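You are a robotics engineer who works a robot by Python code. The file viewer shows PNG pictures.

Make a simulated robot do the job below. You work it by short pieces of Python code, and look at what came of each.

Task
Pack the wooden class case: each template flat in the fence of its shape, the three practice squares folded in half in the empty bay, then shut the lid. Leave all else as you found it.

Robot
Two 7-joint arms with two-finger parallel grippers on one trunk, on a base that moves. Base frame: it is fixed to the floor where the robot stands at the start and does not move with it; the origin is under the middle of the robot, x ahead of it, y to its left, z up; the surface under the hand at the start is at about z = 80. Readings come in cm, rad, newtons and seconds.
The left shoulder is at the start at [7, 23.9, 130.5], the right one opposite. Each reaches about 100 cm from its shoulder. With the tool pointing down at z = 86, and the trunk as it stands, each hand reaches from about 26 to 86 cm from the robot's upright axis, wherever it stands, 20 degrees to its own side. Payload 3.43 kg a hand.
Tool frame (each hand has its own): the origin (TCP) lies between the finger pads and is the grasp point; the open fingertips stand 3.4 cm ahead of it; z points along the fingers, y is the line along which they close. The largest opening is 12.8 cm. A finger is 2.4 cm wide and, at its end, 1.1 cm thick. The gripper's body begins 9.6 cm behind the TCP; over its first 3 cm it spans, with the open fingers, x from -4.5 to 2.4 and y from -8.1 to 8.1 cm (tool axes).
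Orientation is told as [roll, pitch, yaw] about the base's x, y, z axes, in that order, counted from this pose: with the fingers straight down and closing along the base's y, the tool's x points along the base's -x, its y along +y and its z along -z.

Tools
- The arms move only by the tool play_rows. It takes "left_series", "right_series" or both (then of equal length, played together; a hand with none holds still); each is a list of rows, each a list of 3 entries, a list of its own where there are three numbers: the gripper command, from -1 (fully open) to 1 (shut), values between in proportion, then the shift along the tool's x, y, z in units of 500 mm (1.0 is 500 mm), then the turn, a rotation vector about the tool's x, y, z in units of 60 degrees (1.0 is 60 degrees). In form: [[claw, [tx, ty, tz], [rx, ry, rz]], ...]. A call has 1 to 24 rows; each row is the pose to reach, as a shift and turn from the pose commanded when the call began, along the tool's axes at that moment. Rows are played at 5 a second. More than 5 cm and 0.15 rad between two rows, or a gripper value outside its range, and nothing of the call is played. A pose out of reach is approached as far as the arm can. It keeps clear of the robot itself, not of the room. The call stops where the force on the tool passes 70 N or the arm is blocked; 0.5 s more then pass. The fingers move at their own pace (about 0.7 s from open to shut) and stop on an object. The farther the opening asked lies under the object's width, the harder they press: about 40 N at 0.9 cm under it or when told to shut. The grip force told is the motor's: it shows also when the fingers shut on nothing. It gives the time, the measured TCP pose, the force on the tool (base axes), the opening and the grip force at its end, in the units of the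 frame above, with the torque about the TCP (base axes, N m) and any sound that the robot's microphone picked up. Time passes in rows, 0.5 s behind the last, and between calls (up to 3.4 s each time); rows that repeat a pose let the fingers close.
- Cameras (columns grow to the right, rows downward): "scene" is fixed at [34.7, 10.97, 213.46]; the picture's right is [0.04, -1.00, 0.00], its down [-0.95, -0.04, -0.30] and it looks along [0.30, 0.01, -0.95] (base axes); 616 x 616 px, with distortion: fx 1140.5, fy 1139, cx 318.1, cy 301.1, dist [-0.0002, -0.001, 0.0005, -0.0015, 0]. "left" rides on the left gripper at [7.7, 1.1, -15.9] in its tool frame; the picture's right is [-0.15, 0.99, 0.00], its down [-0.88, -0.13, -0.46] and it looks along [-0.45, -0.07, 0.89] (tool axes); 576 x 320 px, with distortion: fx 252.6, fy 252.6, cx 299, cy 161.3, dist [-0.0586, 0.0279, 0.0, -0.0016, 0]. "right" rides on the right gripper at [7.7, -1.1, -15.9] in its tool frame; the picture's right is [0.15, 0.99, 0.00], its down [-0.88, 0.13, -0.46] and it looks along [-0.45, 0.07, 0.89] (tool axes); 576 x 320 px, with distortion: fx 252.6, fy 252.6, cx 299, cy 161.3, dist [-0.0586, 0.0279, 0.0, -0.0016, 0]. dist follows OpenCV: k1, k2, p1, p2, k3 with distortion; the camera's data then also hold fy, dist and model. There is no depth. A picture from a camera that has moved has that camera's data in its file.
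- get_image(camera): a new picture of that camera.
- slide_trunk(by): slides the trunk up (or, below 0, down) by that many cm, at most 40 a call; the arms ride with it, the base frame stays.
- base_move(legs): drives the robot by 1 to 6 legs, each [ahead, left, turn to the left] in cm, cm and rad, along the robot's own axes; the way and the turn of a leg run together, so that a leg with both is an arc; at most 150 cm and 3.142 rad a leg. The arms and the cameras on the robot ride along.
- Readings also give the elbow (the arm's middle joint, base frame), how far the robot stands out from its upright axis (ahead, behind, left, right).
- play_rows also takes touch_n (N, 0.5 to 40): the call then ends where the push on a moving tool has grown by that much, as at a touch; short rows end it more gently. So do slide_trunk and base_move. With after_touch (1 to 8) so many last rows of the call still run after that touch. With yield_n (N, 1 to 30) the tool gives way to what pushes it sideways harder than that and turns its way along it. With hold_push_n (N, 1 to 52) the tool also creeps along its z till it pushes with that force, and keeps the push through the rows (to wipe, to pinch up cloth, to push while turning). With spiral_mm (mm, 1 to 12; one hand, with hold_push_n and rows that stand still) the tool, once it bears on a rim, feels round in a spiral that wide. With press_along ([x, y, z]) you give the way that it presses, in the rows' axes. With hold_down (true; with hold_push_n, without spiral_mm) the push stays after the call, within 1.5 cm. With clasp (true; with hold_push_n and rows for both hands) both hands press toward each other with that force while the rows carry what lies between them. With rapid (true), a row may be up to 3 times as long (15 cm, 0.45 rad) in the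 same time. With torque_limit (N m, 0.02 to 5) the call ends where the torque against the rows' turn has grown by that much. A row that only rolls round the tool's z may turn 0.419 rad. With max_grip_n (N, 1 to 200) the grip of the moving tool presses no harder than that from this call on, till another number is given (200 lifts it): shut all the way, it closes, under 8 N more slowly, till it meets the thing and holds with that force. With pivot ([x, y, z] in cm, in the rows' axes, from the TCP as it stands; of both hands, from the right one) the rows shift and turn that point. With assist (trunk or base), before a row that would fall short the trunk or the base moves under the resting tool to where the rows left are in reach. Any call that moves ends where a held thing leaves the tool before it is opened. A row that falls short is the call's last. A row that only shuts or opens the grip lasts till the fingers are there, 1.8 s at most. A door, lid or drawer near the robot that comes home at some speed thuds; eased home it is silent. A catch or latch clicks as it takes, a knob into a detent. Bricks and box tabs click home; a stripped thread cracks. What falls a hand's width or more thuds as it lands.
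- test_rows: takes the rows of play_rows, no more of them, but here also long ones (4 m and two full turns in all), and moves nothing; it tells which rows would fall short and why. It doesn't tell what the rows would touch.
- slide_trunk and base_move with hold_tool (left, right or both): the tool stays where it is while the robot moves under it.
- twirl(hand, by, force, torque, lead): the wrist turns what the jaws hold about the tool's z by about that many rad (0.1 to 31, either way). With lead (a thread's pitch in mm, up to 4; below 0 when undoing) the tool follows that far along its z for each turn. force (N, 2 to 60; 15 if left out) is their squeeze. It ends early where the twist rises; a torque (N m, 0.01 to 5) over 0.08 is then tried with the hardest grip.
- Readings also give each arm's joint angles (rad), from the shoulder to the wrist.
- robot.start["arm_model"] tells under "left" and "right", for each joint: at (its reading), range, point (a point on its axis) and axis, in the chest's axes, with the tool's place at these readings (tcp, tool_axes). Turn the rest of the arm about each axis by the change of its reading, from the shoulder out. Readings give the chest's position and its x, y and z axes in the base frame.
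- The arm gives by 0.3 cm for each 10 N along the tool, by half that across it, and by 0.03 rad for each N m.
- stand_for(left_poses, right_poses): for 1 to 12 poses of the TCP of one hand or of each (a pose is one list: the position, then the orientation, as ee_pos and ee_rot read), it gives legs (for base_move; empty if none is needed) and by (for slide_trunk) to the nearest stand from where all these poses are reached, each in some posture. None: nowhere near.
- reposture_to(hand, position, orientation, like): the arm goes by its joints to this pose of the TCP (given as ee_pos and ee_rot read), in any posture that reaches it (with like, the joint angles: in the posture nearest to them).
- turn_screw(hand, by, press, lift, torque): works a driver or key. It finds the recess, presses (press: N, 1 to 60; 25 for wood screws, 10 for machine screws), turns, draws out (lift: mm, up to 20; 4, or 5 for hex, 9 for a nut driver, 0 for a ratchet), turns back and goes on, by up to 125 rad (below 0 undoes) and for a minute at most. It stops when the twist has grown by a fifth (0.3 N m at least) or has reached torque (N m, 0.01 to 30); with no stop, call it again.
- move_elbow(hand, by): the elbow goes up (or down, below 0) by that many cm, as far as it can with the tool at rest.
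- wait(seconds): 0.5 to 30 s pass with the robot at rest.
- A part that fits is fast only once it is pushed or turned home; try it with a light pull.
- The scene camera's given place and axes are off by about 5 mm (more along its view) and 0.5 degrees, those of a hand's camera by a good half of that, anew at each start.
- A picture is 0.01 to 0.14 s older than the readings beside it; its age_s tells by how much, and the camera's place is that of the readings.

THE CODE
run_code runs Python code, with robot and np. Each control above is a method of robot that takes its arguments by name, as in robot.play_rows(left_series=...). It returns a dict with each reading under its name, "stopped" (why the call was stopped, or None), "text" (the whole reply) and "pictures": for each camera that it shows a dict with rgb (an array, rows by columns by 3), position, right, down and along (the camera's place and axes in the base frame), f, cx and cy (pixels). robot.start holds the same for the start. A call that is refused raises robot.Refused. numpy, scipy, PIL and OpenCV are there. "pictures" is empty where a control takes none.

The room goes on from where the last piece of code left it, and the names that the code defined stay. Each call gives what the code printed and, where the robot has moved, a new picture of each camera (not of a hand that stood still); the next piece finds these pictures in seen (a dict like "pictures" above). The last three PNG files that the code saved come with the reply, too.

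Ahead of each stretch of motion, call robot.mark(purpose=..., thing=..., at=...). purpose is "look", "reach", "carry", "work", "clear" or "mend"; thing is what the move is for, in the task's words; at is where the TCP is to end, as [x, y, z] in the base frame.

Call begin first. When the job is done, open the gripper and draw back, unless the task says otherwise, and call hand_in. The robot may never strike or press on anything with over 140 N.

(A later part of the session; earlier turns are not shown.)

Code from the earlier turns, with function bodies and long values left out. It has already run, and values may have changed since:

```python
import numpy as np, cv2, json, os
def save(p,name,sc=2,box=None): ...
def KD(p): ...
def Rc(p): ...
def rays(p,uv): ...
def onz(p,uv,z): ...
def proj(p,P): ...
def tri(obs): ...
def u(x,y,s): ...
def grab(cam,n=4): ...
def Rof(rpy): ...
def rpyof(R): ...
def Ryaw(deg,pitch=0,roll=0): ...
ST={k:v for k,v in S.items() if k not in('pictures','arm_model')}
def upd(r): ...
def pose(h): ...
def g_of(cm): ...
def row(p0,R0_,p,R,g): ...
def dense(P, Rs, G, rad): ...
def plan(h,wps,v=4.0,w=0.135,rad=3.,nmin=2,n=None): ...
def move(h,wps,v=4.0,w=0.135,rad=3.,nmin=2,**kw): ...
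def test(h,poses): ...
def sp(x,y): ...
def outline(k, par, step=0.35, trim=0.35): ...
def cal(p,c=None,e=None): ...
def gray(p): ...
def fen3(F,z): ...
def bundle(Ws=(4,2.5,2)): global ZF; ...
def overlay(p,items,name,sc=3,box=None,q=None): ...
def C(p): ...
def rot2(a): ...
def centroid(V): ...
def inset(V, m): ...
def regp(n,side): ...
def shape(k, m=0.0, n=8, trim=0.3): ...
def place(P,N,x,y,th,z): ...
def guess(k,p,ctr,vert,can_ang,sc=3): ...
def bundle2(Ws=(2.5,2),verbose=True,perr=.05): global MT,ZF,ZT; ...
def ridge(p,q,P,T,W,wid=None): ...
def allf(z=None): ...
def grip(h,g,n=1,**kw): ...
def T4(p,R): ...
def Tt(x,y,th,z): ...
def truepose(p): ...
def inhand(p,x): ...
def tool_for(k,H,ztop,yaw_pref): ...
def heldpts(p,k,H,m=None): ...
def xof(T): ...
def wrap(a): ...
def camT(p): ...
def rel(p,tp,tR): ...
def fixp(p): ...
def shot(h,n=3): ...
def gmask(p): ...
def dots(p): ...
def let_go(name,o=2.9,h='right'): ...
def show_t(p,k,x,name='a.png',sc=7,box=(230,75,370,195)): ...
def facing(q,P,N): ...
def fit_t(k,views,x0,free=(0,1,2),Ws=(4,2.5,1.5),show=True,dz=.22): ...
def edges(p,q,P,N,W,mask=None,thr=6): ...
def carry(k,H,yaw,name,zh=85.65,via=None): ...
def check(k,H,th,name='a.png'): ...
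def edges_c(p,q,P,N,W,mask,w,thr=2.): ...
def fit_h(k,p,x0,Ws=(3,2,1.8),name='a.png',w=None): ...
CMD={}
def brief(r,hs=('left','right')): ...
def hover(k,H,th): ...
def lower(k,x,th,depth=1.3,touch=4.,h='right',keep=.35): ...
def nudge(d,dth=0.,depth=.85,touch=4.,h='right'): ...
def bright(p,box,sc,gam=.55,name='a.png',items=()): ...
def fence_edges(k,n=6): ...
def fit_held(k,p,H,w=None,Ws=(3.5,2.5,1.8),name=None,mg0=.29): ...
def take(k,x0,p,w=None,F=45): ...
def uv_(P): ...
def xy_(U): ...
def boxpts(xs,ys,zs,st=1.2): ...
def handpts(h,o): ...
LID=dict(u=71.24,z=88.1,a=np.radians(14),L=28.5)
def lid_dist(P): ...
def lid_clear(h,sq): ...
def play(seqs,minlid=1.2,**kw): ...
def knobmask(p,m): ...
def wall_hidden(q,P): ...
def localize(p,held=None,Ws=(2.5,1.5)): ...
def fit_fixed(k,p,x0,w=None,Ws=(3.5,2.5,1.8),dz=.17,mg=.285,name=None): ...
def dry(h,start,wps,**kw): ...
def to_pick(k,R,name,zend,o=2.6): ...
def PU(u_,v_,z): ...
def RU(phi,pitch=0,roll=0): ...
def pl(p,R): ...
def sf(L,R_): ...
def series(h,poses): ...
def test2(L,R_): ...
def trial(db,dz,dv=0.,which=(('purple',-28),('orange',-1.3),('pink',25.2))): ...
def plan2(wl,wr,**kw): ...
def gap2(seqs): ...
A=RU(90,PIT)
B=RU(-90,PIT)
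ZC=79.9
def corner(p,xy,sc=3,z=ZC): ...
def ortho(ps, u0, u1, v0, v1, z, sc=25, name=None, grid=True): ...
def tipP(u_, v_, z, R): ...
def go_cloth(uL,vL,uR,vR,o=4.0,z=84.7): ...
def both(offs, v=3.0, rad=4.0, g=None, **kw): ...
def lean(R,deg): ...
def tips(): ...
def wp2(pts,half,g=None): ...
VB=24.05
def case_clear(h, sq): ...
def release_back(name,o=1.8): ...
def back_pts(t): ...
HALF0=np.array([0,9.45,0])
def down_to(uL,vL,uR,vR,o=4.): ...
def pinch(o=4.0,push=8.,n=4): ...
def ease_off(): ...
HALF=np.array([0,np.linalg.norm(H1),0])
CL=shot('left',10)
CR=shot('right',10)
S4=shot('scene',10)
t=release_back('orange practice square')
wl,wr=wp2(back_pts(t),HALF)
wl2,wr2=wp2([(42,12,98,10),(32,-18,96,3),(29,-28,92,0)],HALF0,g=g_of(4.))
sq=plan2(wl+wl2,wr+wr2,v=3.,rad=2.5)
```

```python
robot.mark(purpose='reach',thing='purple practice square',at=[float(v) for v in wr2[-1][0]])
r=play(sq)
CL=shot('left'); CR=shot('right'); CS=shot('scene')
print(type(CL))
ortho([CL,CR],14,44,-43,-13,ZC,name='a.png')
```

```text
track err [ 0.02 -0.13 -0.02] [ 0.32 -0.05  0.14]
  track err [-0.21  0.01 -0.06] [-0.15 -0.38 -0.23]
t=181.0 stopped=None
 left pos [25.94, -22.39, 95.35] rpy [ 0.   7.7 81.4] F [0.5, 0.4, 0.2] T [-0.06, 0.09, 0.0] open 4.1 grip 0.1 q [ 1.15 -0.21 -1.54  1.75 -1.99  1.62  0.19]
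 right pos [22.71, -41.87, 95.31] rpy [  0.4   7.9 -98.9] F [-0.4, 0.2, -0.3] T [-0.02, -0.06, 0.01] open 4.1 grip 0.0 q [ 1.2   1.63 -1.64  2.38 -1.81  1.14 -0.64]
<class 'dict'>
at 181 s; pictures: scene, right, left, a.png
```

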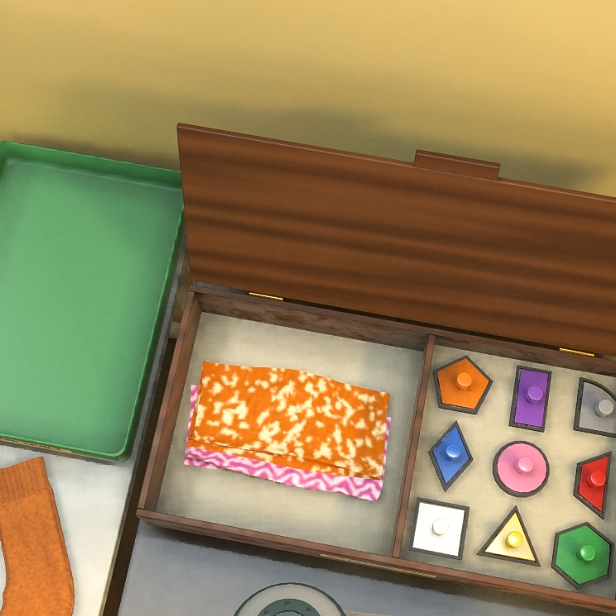

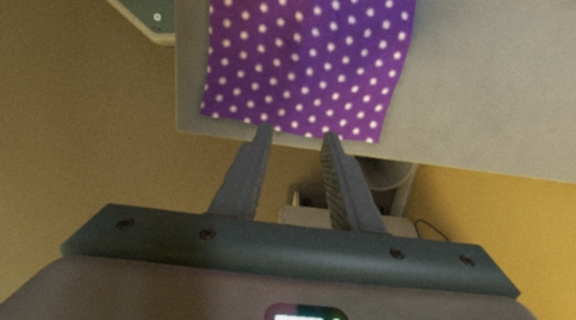

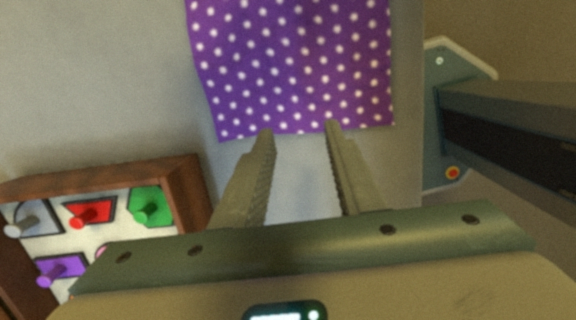

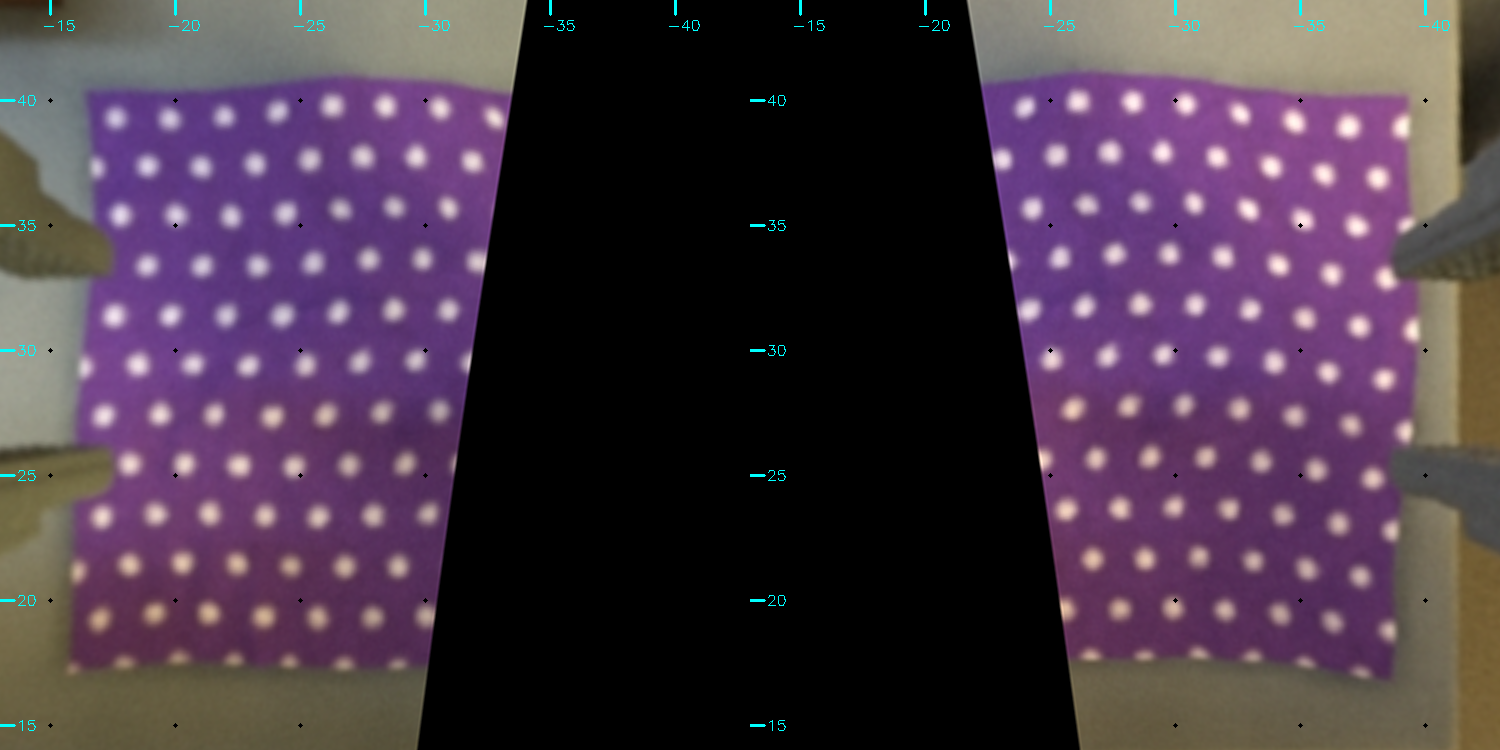

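```python
ortho([CS],46,72,9,39,81.5,sc=32,name='a.png')
save(CS,'b.png',4,(170,340,420,520))
```

```text
at 181 s; pictures: a.png, b.png
```

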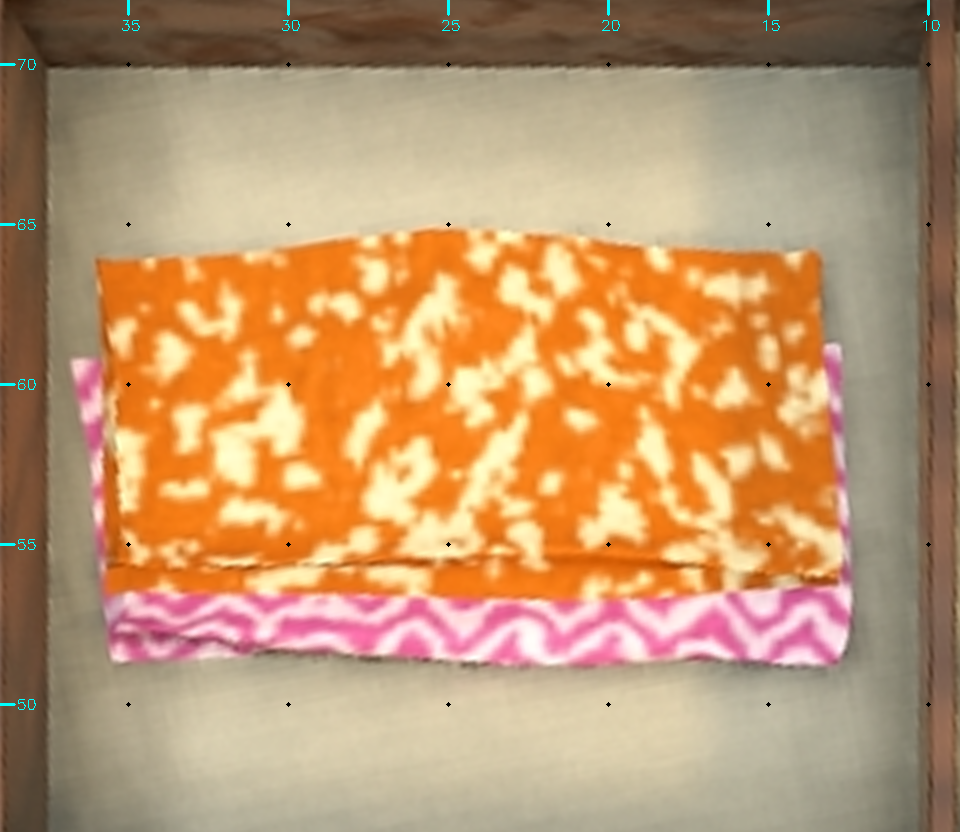

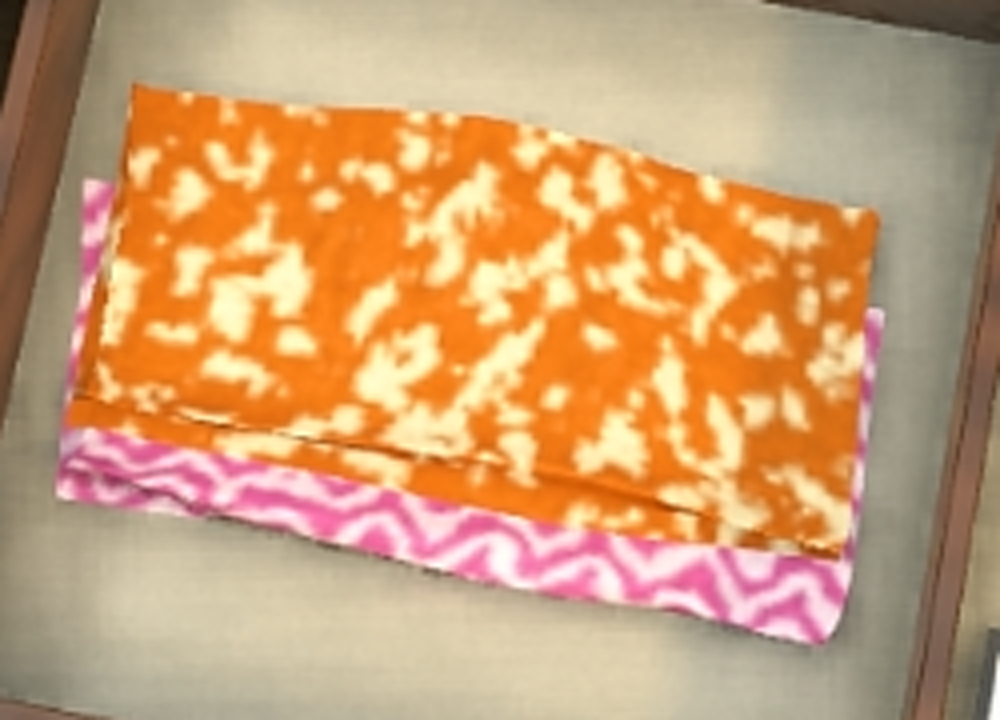

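```python
uL,vL,uR,vR=28.9,-18.45,28.65,-37.45
robot.mark(purpose='reach',thing='purple practice square',at=[float(v) for v in tipP(uR,vR,83.7,B)])
r=down_to(uL,vL,uR,vR)
robot.mark(purpose='work',thing='purple practice square (pinch along its midline)',at=[float(v) for v in tipP(uR,vR,83.7,B)])
r=pinch(n=5)
ease_off()
```

```text
track err [-0.03  0.01 -0.05] [-0.06  0.12  0.12]
  track err [-0.03  0.03  0.05] [-0.18  0.2  -0.26]
t=183.5 stopped=None
 left pos [25.81, -22.14, 83.65] rpy [ 0.1  8.1 81.4] F [0.8, 0.0, 0.3] T [-0.01, 0.12, 0.0] open 3.7 grip 0.4 q [ 1.01 -0.18 -1.69  1.62 -2.14  1.44  0.11]
 right pos [22.54, -41.8, 83.8] rpy [ -0.2   7.8 -99. ] F [-0.1, -0.1, 0.6] T [0.02, -0.02, 0.03] open 4.1 grip 0.0 q [ 1.    1.48 -1.76  2.22 -2.05  0.91 -0.56]
t=190.1 stopped=None
 left pos [25.74, -22.28, 83.62] rpy [ 0.2  8.  81.4] F [-1.3, 0.5, 9.6] T [0.1, 0.15, 0.02] open 0.17 grip 40.0 q [ 1.01 -0.18 -1.69  1.61 -2.13  1.44  0.1 ]
 right pos [22.47, -41.75, 83.73] rpy [ -0.3   8.2 -98.8] F [-1.8, 0.5, 6.1] T [0.12, 0.02, 0.04] open 0.23 grip 12.2 q [ 0.99  1.48 -1.75  2.21 -2.04  0.9  -0.58]
[-0.49, 0.36, 7.86] [-1.8, -0.59, 7.8]
  track err [ 0.09  0.02 -0.35] [-0.01 -0.06  0.01]
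  track err [ 0.09  0.03 -0.25] [-0.02 -0.11 -0.13]
t=191.0 stopped=None
 left pos [25.83, -22.26, 83.87] rpy [ 0.1  8.  81.4] F [0.2, -0.8, -0.3] T [0.01, 0.06, 0.0] open 0.17 grip 39.4 q [ 1.01 -0.18 -1.69  1.62 -2.13  1.45  0.11]
 right pos [22.56, -41.72, 84.08] rpy [ -0.2   8.2 -98.9] F [0.0, 0.8, -0.3] T [0.02, -0.03, 0.01] open 0.23 grip 12.0 q [ 0.99  1.49 -1.75  2.22 -2.04  0.91 -0.57]
Traceback (most recent call last):
  File "code83", line 6, in <module>
    ease_off()
    ~~~~~~~~^^
  File "code73", line 5, in ease_off
    assert min(ST['left_finger_force'],ST['right_finger_force'])>25 and min(ST['left_opening'],ST['right_opening'])>.08
           ^^^^^^^^^^^^^^^^^^^^^^^^^^^^^^^^^^^^^^^^^^^^^^^^^^^^^^^^^^^^^^^^^^^^^^^^^^^^^^^^^^^^^^^^^^^^^^^^^^^^^^^^^^^^
AssertionError
at 191 s; pictures: scene, right, left
```

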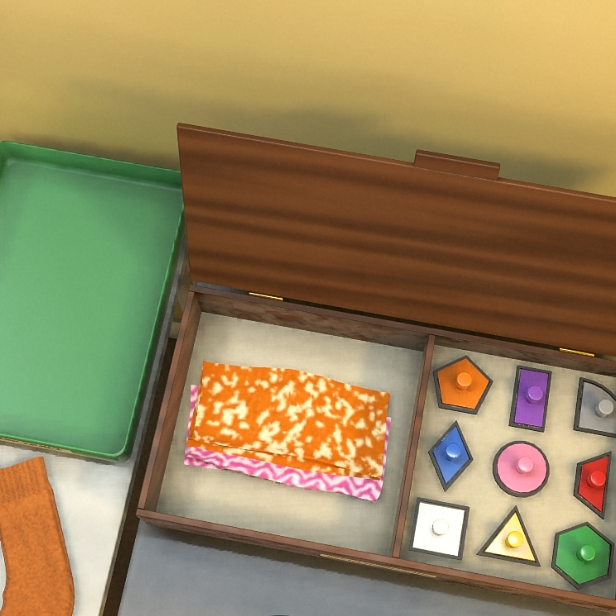

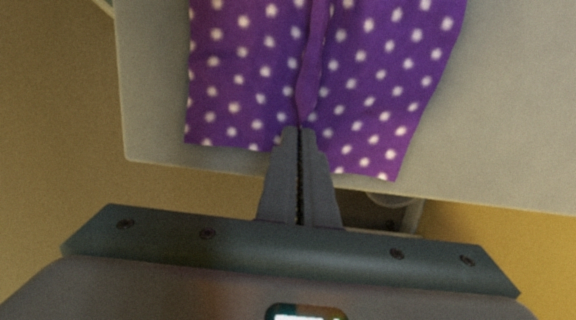

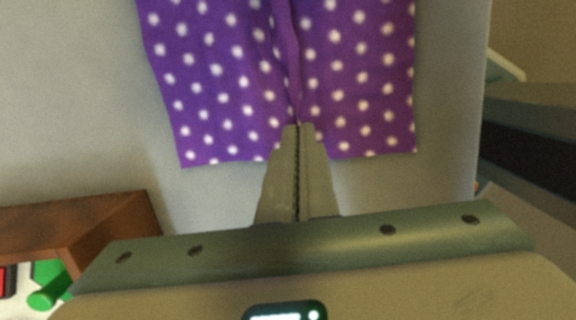

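```python
r=grip('right',1.,n=2,max_grip_n=30)
assert ST['right_finger_force']>10 and ST['right_opening']>.08
CMD.clear(); tl,tr=tips(); c=(tl+tr)/2; H1=(tl-tr)/2; H1[2]=0; HALF=np.array([0,np.linalg.norm(H1),0]); print(c,H1,HALF)
a1=wp2([(c[0],c[1],c[2]+8.5,0)],H1); a2=wp2([(36,c[1]+4,99,2)],HALF)
way=[(43,12,101.5,6),(56,VB,101.5,16),(63,VB,100,22),(67.4,VB,92.7,26)]
a3=wp2(way,HALF)
print(test2([w[:2] for w in a1[0]+a2[0]+a3[0]],[w[:2] for w in a1[1]+a2[1]+a3[1]]))
```

```text
t=191.5 stopped=None
 right pos [22.55, -41.74, 84.08] rpy [ -0.3   8.3 -98.9] F [0.0, 1.1, -0.6] T [0.0, -0.05, -0.01] open 0.21 grip 40.1 q [ 0.99  1.49 -1.75  2.22 -2.03  0.9  -0.57]
[ 28.75 -27.95  80.61] [0.14 9.4  0.  ] [0.  9.4 0. ]
every row is in reach
at 192 s; pictures: scene
```

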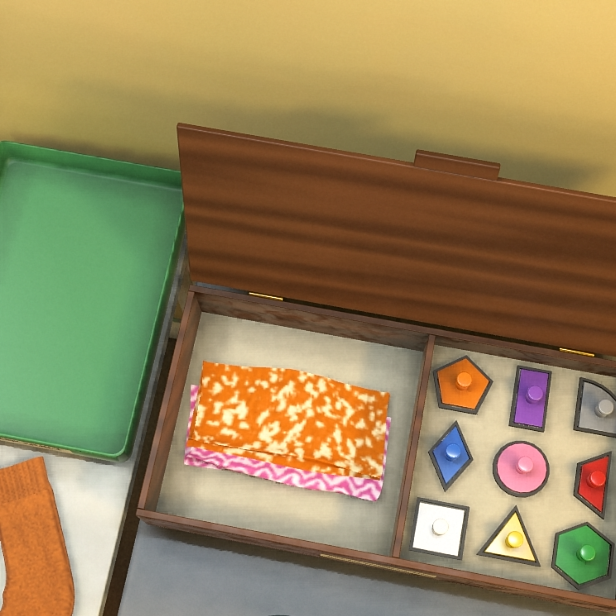

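```python
robot.mark(purpose='work',thing='purple practice square (fold in half by lifting its midline)',at=[float(v) for v in a2[1][-1][0]])
sq=plan2(a1[0]+a2[0],a1[1]+a2[1],v=2.4,rad=4)
r=play(sq)
print(ST['left_opening'],ST['right_opening'],ST['left_finger_force'],ST['right_finger_force'])
sq=plan2(*a3,v=3.,rad=5)
print(len(sq['left']),case_clear('left',sq['left']),case_clear('right',sq['right']),lid_clear('left',sq['left']),lid_clear('right',sq['right']))
```

```text
track err [0.08 0.06 0.01] [-0.04  0.25 -0.13]
  track err [-0.05  0.06  0.06] [-0.31  0.06  0.06]
t=194.3 stopped=None
 left pos [33.41, -19.3, 102.37] rpy [-1.8  8.1 80.9] F [0.2, -0.9, -0.7] T [-0.04, 0.06, 0.01] open 0.17 grip 40.4 q [ 1.29 -0.12 -1.42  1.74 -1.87  1.66  0.07]
 right pos [30.29, -38.81, 102.42] rpy [  2.    7.7 -98.4] F [-0.5, 0.0, -0.6] T [0.19, -0.13, -0.01] open 0.21 grip 39.7 q [ 1.26  1.47 -1.4   2.33 -1.64  1.36 -0.57]
0.17 0.21 40.4 39.7
25 4.4 4.4 (np.float64(3.8), 24, 25) (np.float64(3.8), 24, 25)
at 195 s; pictures: scene, right, left
```

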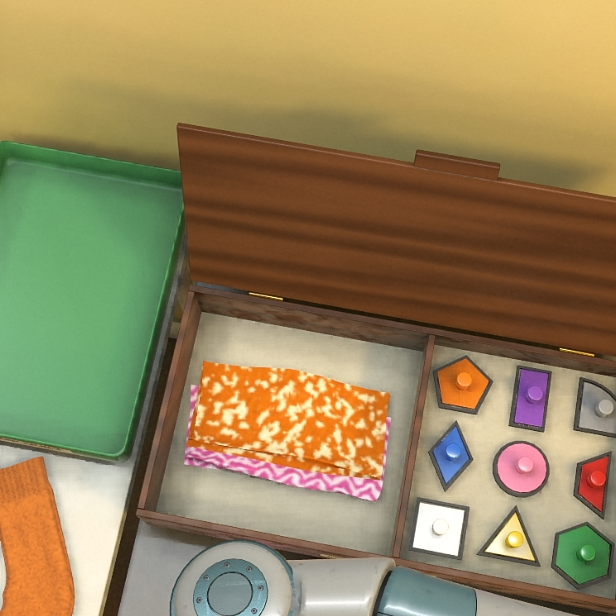

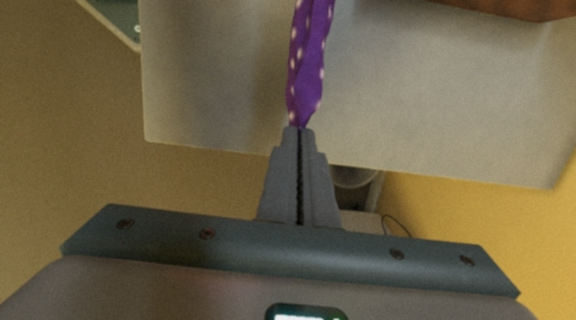

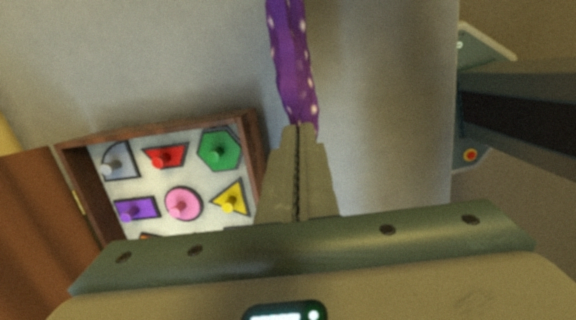

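```python
lay=[(66.4,VB,90.4,27),(57.2,VB,83.6,30),(56.0,VB,83.3,30)]
robot.mark(purpose='carry',thing='purple practice square',at=[float(v) for v in wp2(lay,HALF)[1][-1][0]])
r=play(sq)
CL=shot('left'); CR=shot('right'); CS=shot('scene')
save(CS,'a.png',3,(150,250,450,520))
save(CL,'b.png',3,(130,0,430,200))
save(CR,'c.png',3,(170,0,470,200))
```

```text
lid clearance left (np.float64(3.8), 24, 25)
  lid clearance right (np.float64(3.8), 24, 25)
  track err [ 0.19 -0.11 -0.3 ] [ 0.04  0.32 -0.27]
  track err [-0.06  0.08 -0.16] [-0.18  0.22 -0.06]
t=201.5 stopped=None
 left pos [70.49, 23.43, 95.43] rpy [-25.9   7.2  77.5] F [0.7, 1.1, -0.9] T [-0.24, 0.06, -0.08] open 0.17 grip 40.7 q [ 1.19  0.59 -1.26  1.31 -2.    1.12 -1.07]
 right pos [67.25, 4.1, 95.57] rpy [ 26.    7.  -95.3] F [1.8, -1.0, -0.7] T [0.17, 0.25, 0.14] open 0.21 grip 39.8 q [ 1.36  0.17 -1.59  1.28 -2.17  1.2  -0.23]
at 202 s; pictures: scene, right, left, a.png, b.png, c.png
```

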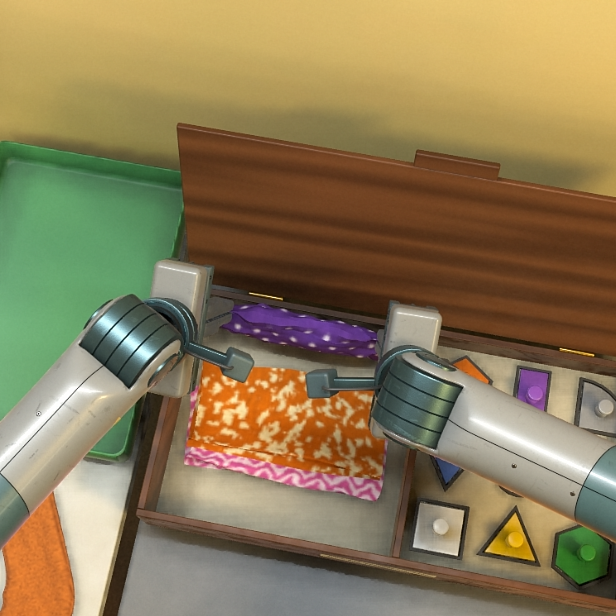

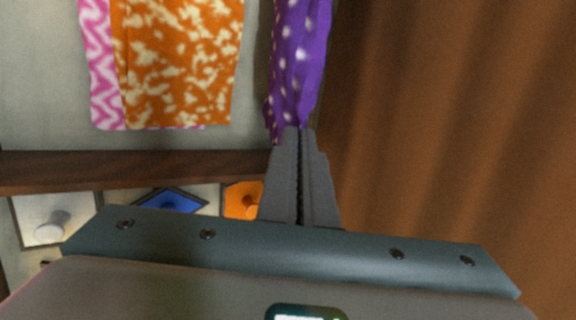

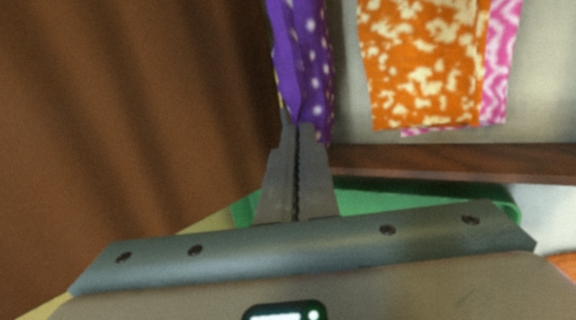

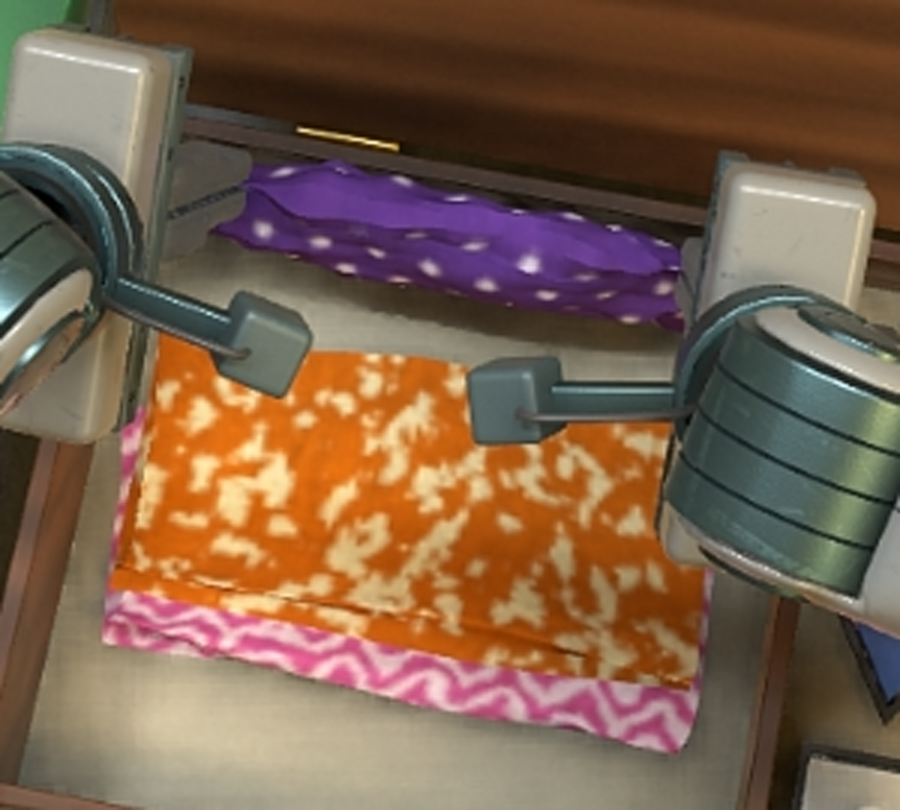

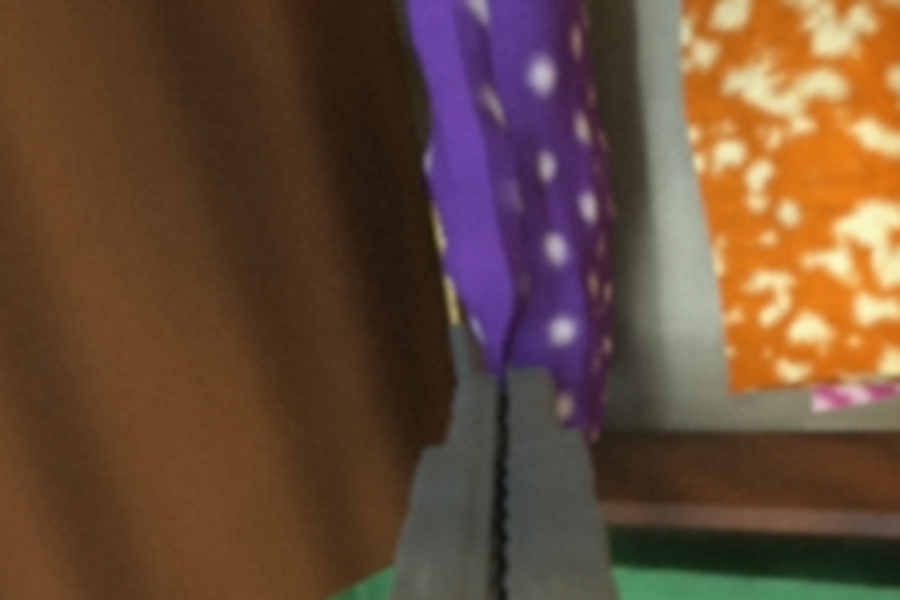

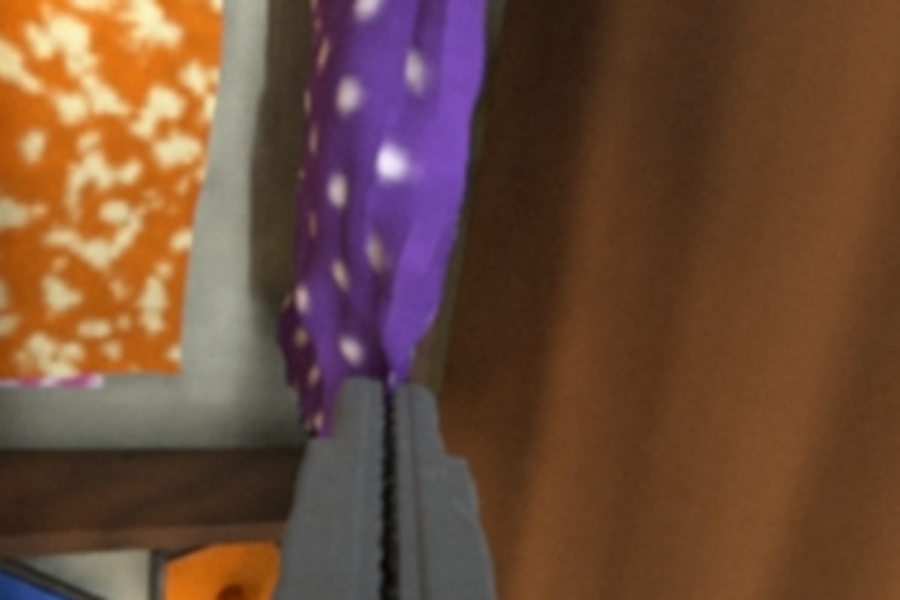

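```python
lay=[(66.4,VB,90.4,27),(57.3,VB,83.6,30),(55.7,VB,83.3,30)]
robot.mark(purpose='carry',thing='purple practice square',at=[float(v) for v in wp2(lay,HALF)[1][-1][0]])
sq=plan2(*wp2(lay,HALF),v=1.6,rad=1.5)
print(len(sq['left']),case_clear('left',sq['left']),case_clear('right',sq['right']),lid_clear('left',sq['left']),lid_clear('right',sq['right']))
assert min(case_clear('left',sq['left']),case_clear('right',sq['right']))>.9
r=play(sq)
CL=shot('left'); CR=shot('right'); CS=shot('scene')
ortho([CS],46,72,9,39,82.,sc=32,name='a.png')
save(CL,'b.png',3,(130,0,430,200))
save(CR,'c.png',3,(170,0,470,200))
```

```text
12 1.8 1.6 (np.float64(3.7), 0, 12) (np.float64(3.9), 0, 12)
  lid clearance left (np.float64(3.7), 0, 12)
  lid clearance right (np.float64(3.9), 0, 12)
  track err [ 0.18 -0.03 -0.26] [-0.25  0.22 -0.1 ]
  track err [-0.06  0.05 -0.15] [-0.3   0.36 -0.08]
t=205.0 stopped=None
 left pos [58.71, 25.31, 85.96] rpy [-30.1   7.2  77.2] F [1.5, 0.8, -1.1] T [-0.2, 0.17, -0.11] open 0.17 grip 40.1 q [ 0.94  0.79 -1.28  1.69 -2.29  0.96 -0.8 ]
 right pos [55.48, 5.88, 86.07] rpy [ 29.9   6.6 -94.8] F [2.4, -0.6, -1.1] T [0.15, 0.29, 0.15] open 0.21 grip 40.2 q [ 1.19  0.2  -1.71  1.59 -2.5   1.29  0.13]
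at 207 s; pictures: scene, right, left, a.png, b.png, c.png
```

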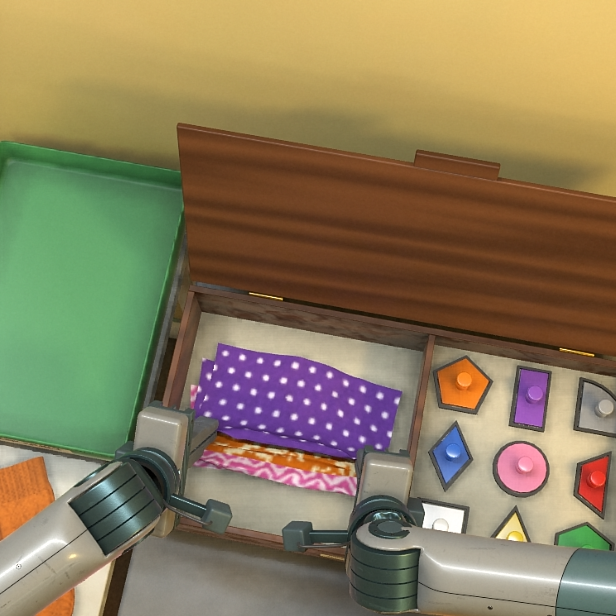

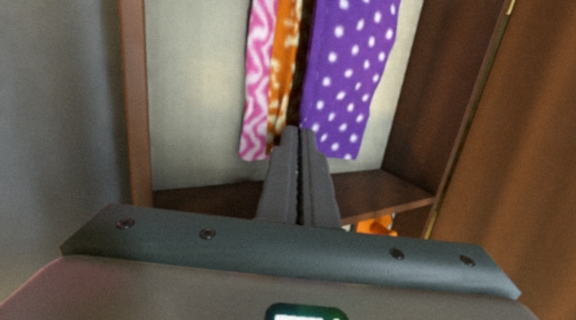

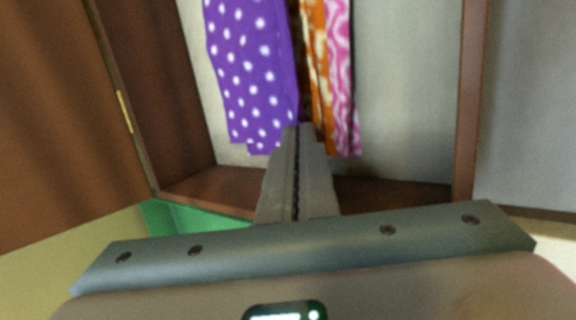

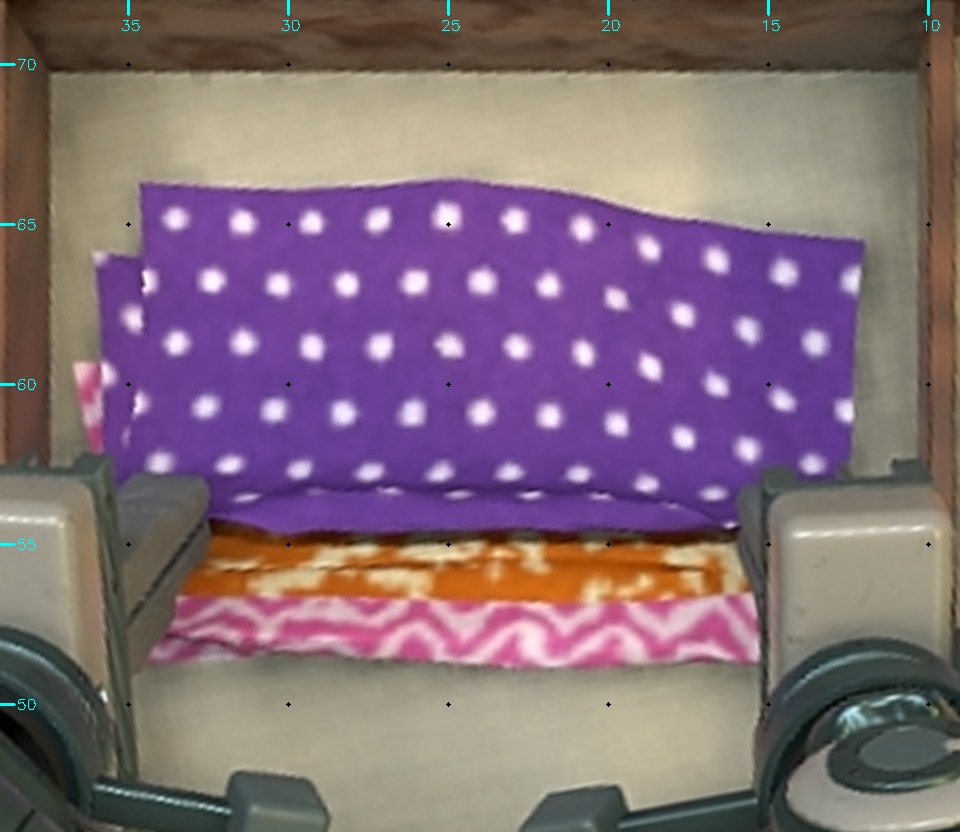

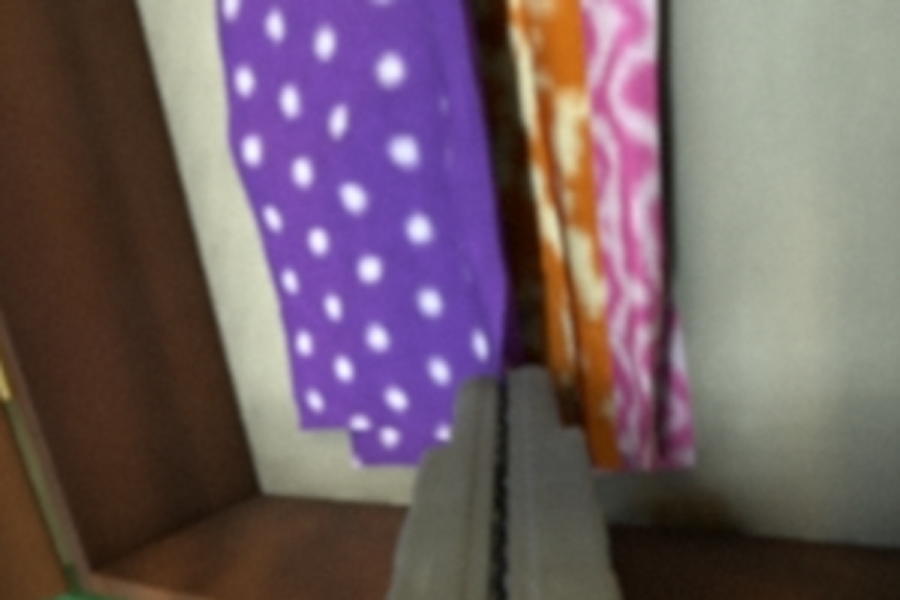

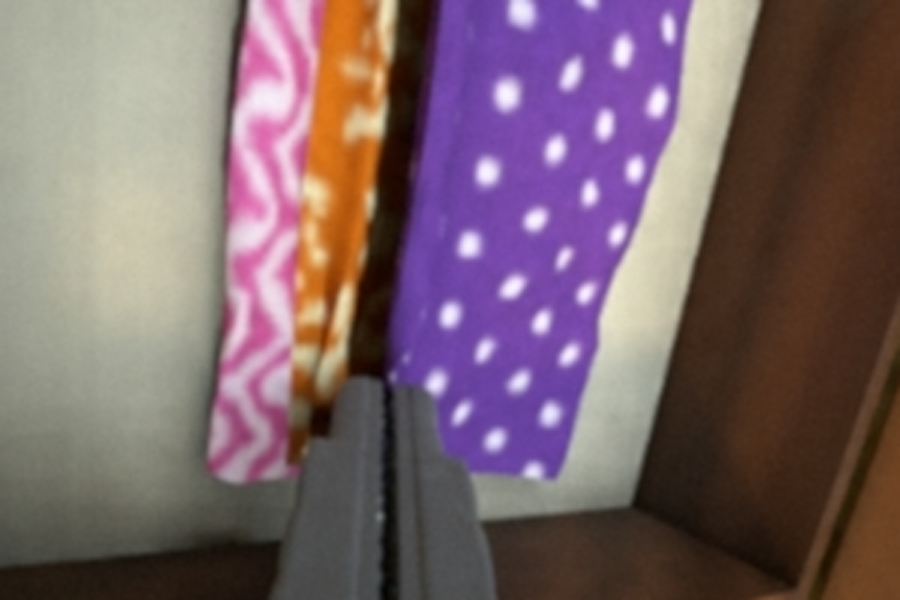

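```python
save(CS,'a.png',6,(390,120,540,220))
save(CS,'b.png',6,(290,520,460,600))
P0=robot.start['pictures']; print(P0.keys())
from PIL import Image
Image.fromarray(np.hstack([P0['left']['rgb'],P0['right']['rgb']])).save('c.png')
am=robot.start['arm_model']; print(am['right'])
print({k:v for k,v in ST.items() if k not in('pictures','text')})
```

```text
dict_keys(['scene', 'right', 'left'])
{'at': [1.80327, 0.72152, -1.51355, 1.89159, -1.33989, 1.71042, -1.95058], 'range': [[-1.15192, 2.96706], [-0.40143, 2.56563], [-2.56563, 2.56563], [0.03491, 2.51327], [-2.86234, 2.86234], [-2.00713, 2.00713], [-3.00197, 3.00197]], 'point': [[6.44, -16.35, 0.06], [6.44, -23.96, 0.06], [15.82, -32.45, 2.32], [39.76, -49.81, 8.29], [46.6, -41.18, 10.6], [54.96, -20.13, 13.91], [55.01, -20.12, 8.41]], 'axis': [[0.0, -1.0, -0.0002], [0.2346, 0.0002, -0.9721], [0.7299, -0.6605, 0.176], [-0.271, -0.0431, 0.9616], [0.3654, 0.9196, 0.1442], [-0.9289, 0.3703, -0.0072], [0.0085, 0.0021, -1.0]], 'slides': [False, False, False, False, False, False, False], 'tcp': [55.17, -20.09, -9.69], 'tool_axes': [[-1.0, -0.0005, -0.0085], [-0.0006, 1.0, 0.0021], [0.0085, 0.0021, -1.0]]}
{'stopped': None, 't': 205.0, 'left_ee_pos': [58.71, 25.31, 85.96], 'left_ee_rot': [-0.525, 0.126, 1.347], 'left_wrist_force': [1.5, 0.8, -1.1], 'left_ft_torque': [-0.2, 0.17, -0.11], 'left_opening': 0.17, 'left_finger_force': 40.1, 'left_joint angles': [0.935, 0.789, -1.285, 1.691, -2.293, 0.962, -0.796], 'left_elbow': [23.6, 53.7, 112.2], 'right_ee_pos': [55.48, 5.88, 86.07], 'right_ee_rot': [0.522, 0.115, -1.655], 'right_wrist_force': [2.4, -0.6, -1.1], 'right_ft_torque': [0.15, 0.29, 0.15], 'right_opening': 0.21, 'right_finger_force': 40.2, 'right_joint angles': [1.189, 0.202, -1.709, 1.593, -2.505, 1.286, 0.133], 'right_elbow':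 [36.3, -27.8, 114.4], 'trunk travel left (down, up)': [-78.7, 15.3], 'robot x, y, heading': [-10.03, 1.43, 0.004], 'stands out': [72.0, 30.0, 60.0, 36.0], 'chest position': [-9.5, 1.73, 130.64], 'chest axes': [[1.0, 0.0, -0.0043], [0.0, 1.0, -0.0012], [0.0043, 0.0012, 1.0]], "right joints allow a turn about the tool's z of": [3.316, -3.84], 'left_mean force': [0.5, -0.8, -0.08], 'right_mean force': [0.07, 1.01, -0.28], 'stopped in row 7 (right hand)': "the force on the tool changed by as much as was asked; the commanded pose now lies on the row's line, as far along as the tool got", 'stopped in row 5 (right hand)': "the force on the tool changed by as much as was asked; the commanded pose now lies on the row's line, as far along as the tool got", 'the right tool went since the first touch': [-0.2, 0.19, -0.01], 'stopped in row 2 (right hand)': 'it sank and bears again, or is held from two sides; the commanded pose is now the measured one', 'stopped in row 9 (right hand)': "the force on the tool changed by as much as was asked; the commanded pose now lies on the row's line, as far along as the tool got", 'stopped in row 8 (right hand)': "the force on the tool changed by as much as was asked; the commanded pose now lies on the row's line, as far along as the tool got", 'stopped in row 10 (right hand)': "the force on the tool changed by as much as was asked; the commanded pose now lies on the row's line, as far along as the tool got", "left joints allow a turn about the tool's z of": [3.142, -4.712]}
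at 207 s; pictures: a.png, b.png, c.png
```

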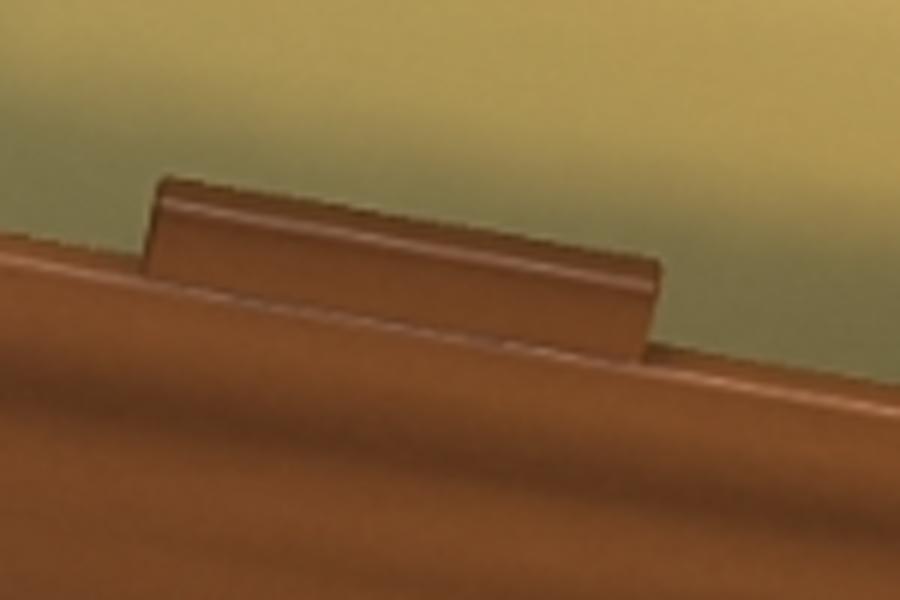

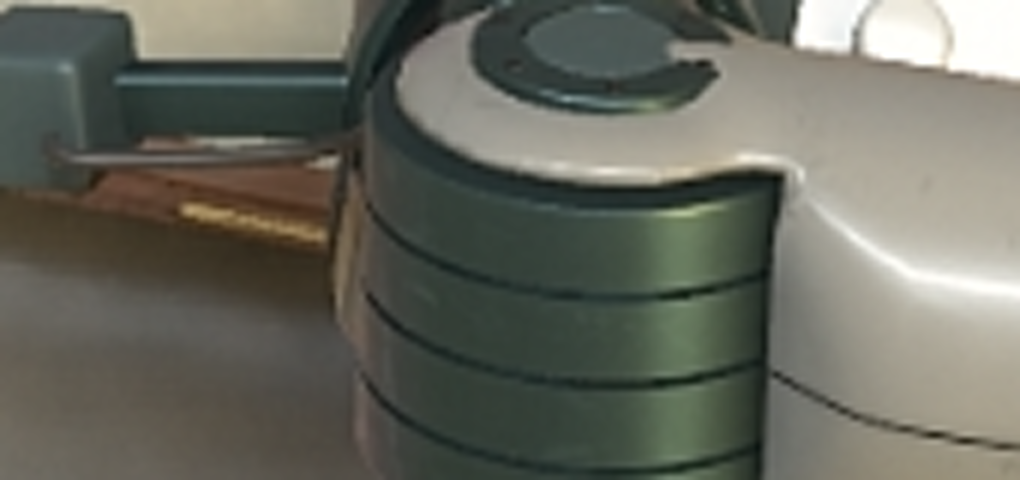

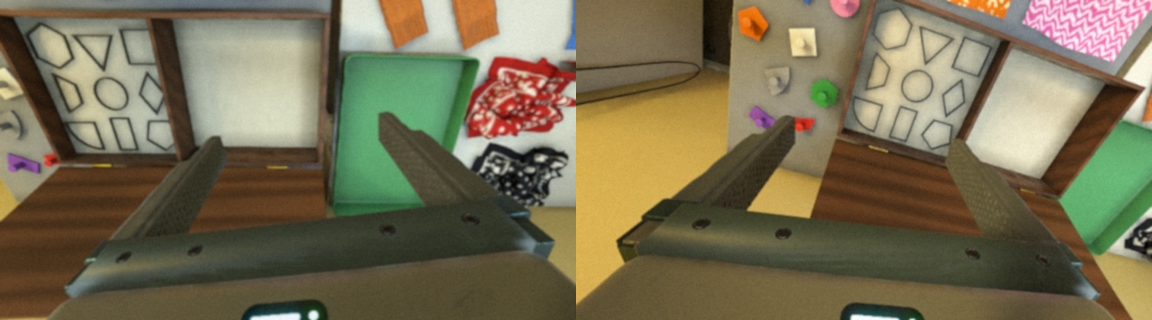

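```python
Q=C(CS)
# scene rays to the tab's and lid's corners
def hit_circle(px,Ls,n=0):
    d=rays(Q,px)[0]; o=np.array(Q['position'],float); ts=np.linspace(80,125,4501); U=uv_(o+ts[:,None]*d)
    r=np.hypot(U[:,0]-71.24,U[:,2]-88.1); k=np.argmax(r<Ls); return U[k], np.degrees(np.arctan2(U[k,2]-88.1,71.24-U[k,0]))
def pa(x,y): return (390+(x+.5)/6-.5,120+(y+.5)/6-.5)
for L in(27.1,28.):
    print(L,'lid edge',hit_circle(pa(145,278),L),hit_circle(pa(640,363),L),hit_circle((178.3,127.),L))
for L in(29,29.6,30.5):
    print(L,'tab end',hit_circle(pa(158,200),L),hit_circle(pa(655,289),L))
def RF(al,tilt=8): return lean(RU(-90,tilt),90-al)
def tipp(u_,v_,z,R): return PU(u_,v_,z)-R@[0,0,3.4]
for tilt in(8,20):
  for al in(55,60,65,70,75):
    R=RF(al,tilt); ps=[(tipp(55,14,95,RF(62)),RF(62)),(tipp(68,11,120,R),R),(tipp(79,10.5,114,R),R)]
    print(tilt,al,test2(None,ps)[:260])
```

```text
27.1 lid edge (array([ 78.57,  15.42, 114.19]), np.float64(105.68780976921488)) (array([ 78.57,   7.49, 114.19]), np.float64(105.70054378379861)) (array([ 78.37,  38.35, 114.24]), np.float64(105.25666720902909))
28.0 lid edge (array([ 78.08,  15.42, 115.25]), np.float64(104.13166833379435)) (array([ 78.08,   7.58, 115.25]), np.float64(104.14832097757875)) (array([ 77.89,  38.11, 115.29]), np.float64(103.73529511610037))
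29 tab end (array([ 79.07,  15.44, 116.02]), np.float64(105.67508102263783)) (array([ 79.  ,   7.59, 116.04]), np.float64(105.5228760990422))
29.6 tab end (array([ 78.73,  15.45, 116.73]), np.float64(104.66828130921355)) (array([ 78.66,   7.65, 116.75]), np.float64(104.52277760560814))
30.5 tab end (array([ 78.23,  15.45, 117.78]), np.float64(103.25060471461744)) (array([ 78.16,   7.74, 117.8 ]), np.float64(103.12618310311184))
8 55 every row is in reach
8 60 every row is in reach
8 65 every row is in reach
8 70 every row is in reach
8 75 right hand would fall short: row 3 (row 3: the arm is stretched; short by 1.1 cm and 0.0 rad; no clear posture reaches the last pose from here; it does with the base 10.0 cm ahead and 0.0 to the left; it does with the tool turned by [0.314, -0.419, 0.052] rad 
20 55 every row is in reach
20 60 every row is in reach
20 65 every row is in reach
20 70 every row is in reach
20 75 every row is in reach
at 207 s; pictures: scene
```

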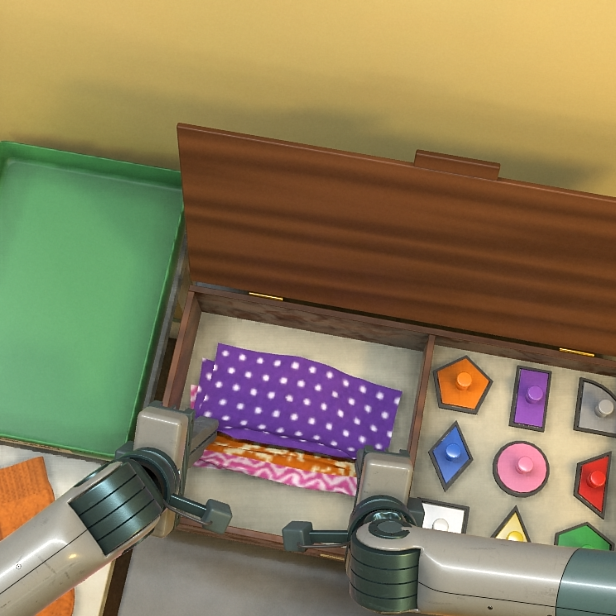

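```python
def arcp(th,s,n=0): 
    t=np.radians(th); return np.array([71.24-s*np.cos(t)+n*np.sin(t), 88.1+s*np.sin(t)+n*np.cos(t)])
for aend in(10,20):
    ps=[(tipp(55,14,95,RF(62)),RF(62)),(tipp(68,11,120,RF(65)),RF(65))]
    Lp=[]
    for th in(105,90,75,60,45,30,15,0):
        al=aend+(65-aend)*th/105; R=RF(al); q=arcp(th,27.5,.6); ps.append((tipp(q[0],11.5,q[1],R),R))
    ps.append((tipp(36,11.5,92,R),R))
    RL=lean(A,5); Lp=[(tipp(52,33.5,93,lean(A,20)),lean(A,20))]+[(tipp(30,42,100,RL),RL)]*(len(ps)-1)
    print(aend,test2(Lp,ps)[:600])
```

```text
10 right hand would fall short: row 10, 11 (row 10: joint 3, 6 at its end (1 is at the shoulder); short by 3.9 cm and 0.07 rad; another posture of the arm reaches the last pose; with assist the robot looks for a place from which the rows are in reach)
20 right hand would fall short: row 11 (row 11: joint 3, 6 at its end (1 is at the shoulder); short by 3.3 cm and 0.017 rad; another posture of the arm reaches the last pose; with assist the robot looks for a place from which the rows are in reach)
at 207 s; pictures: scene
```

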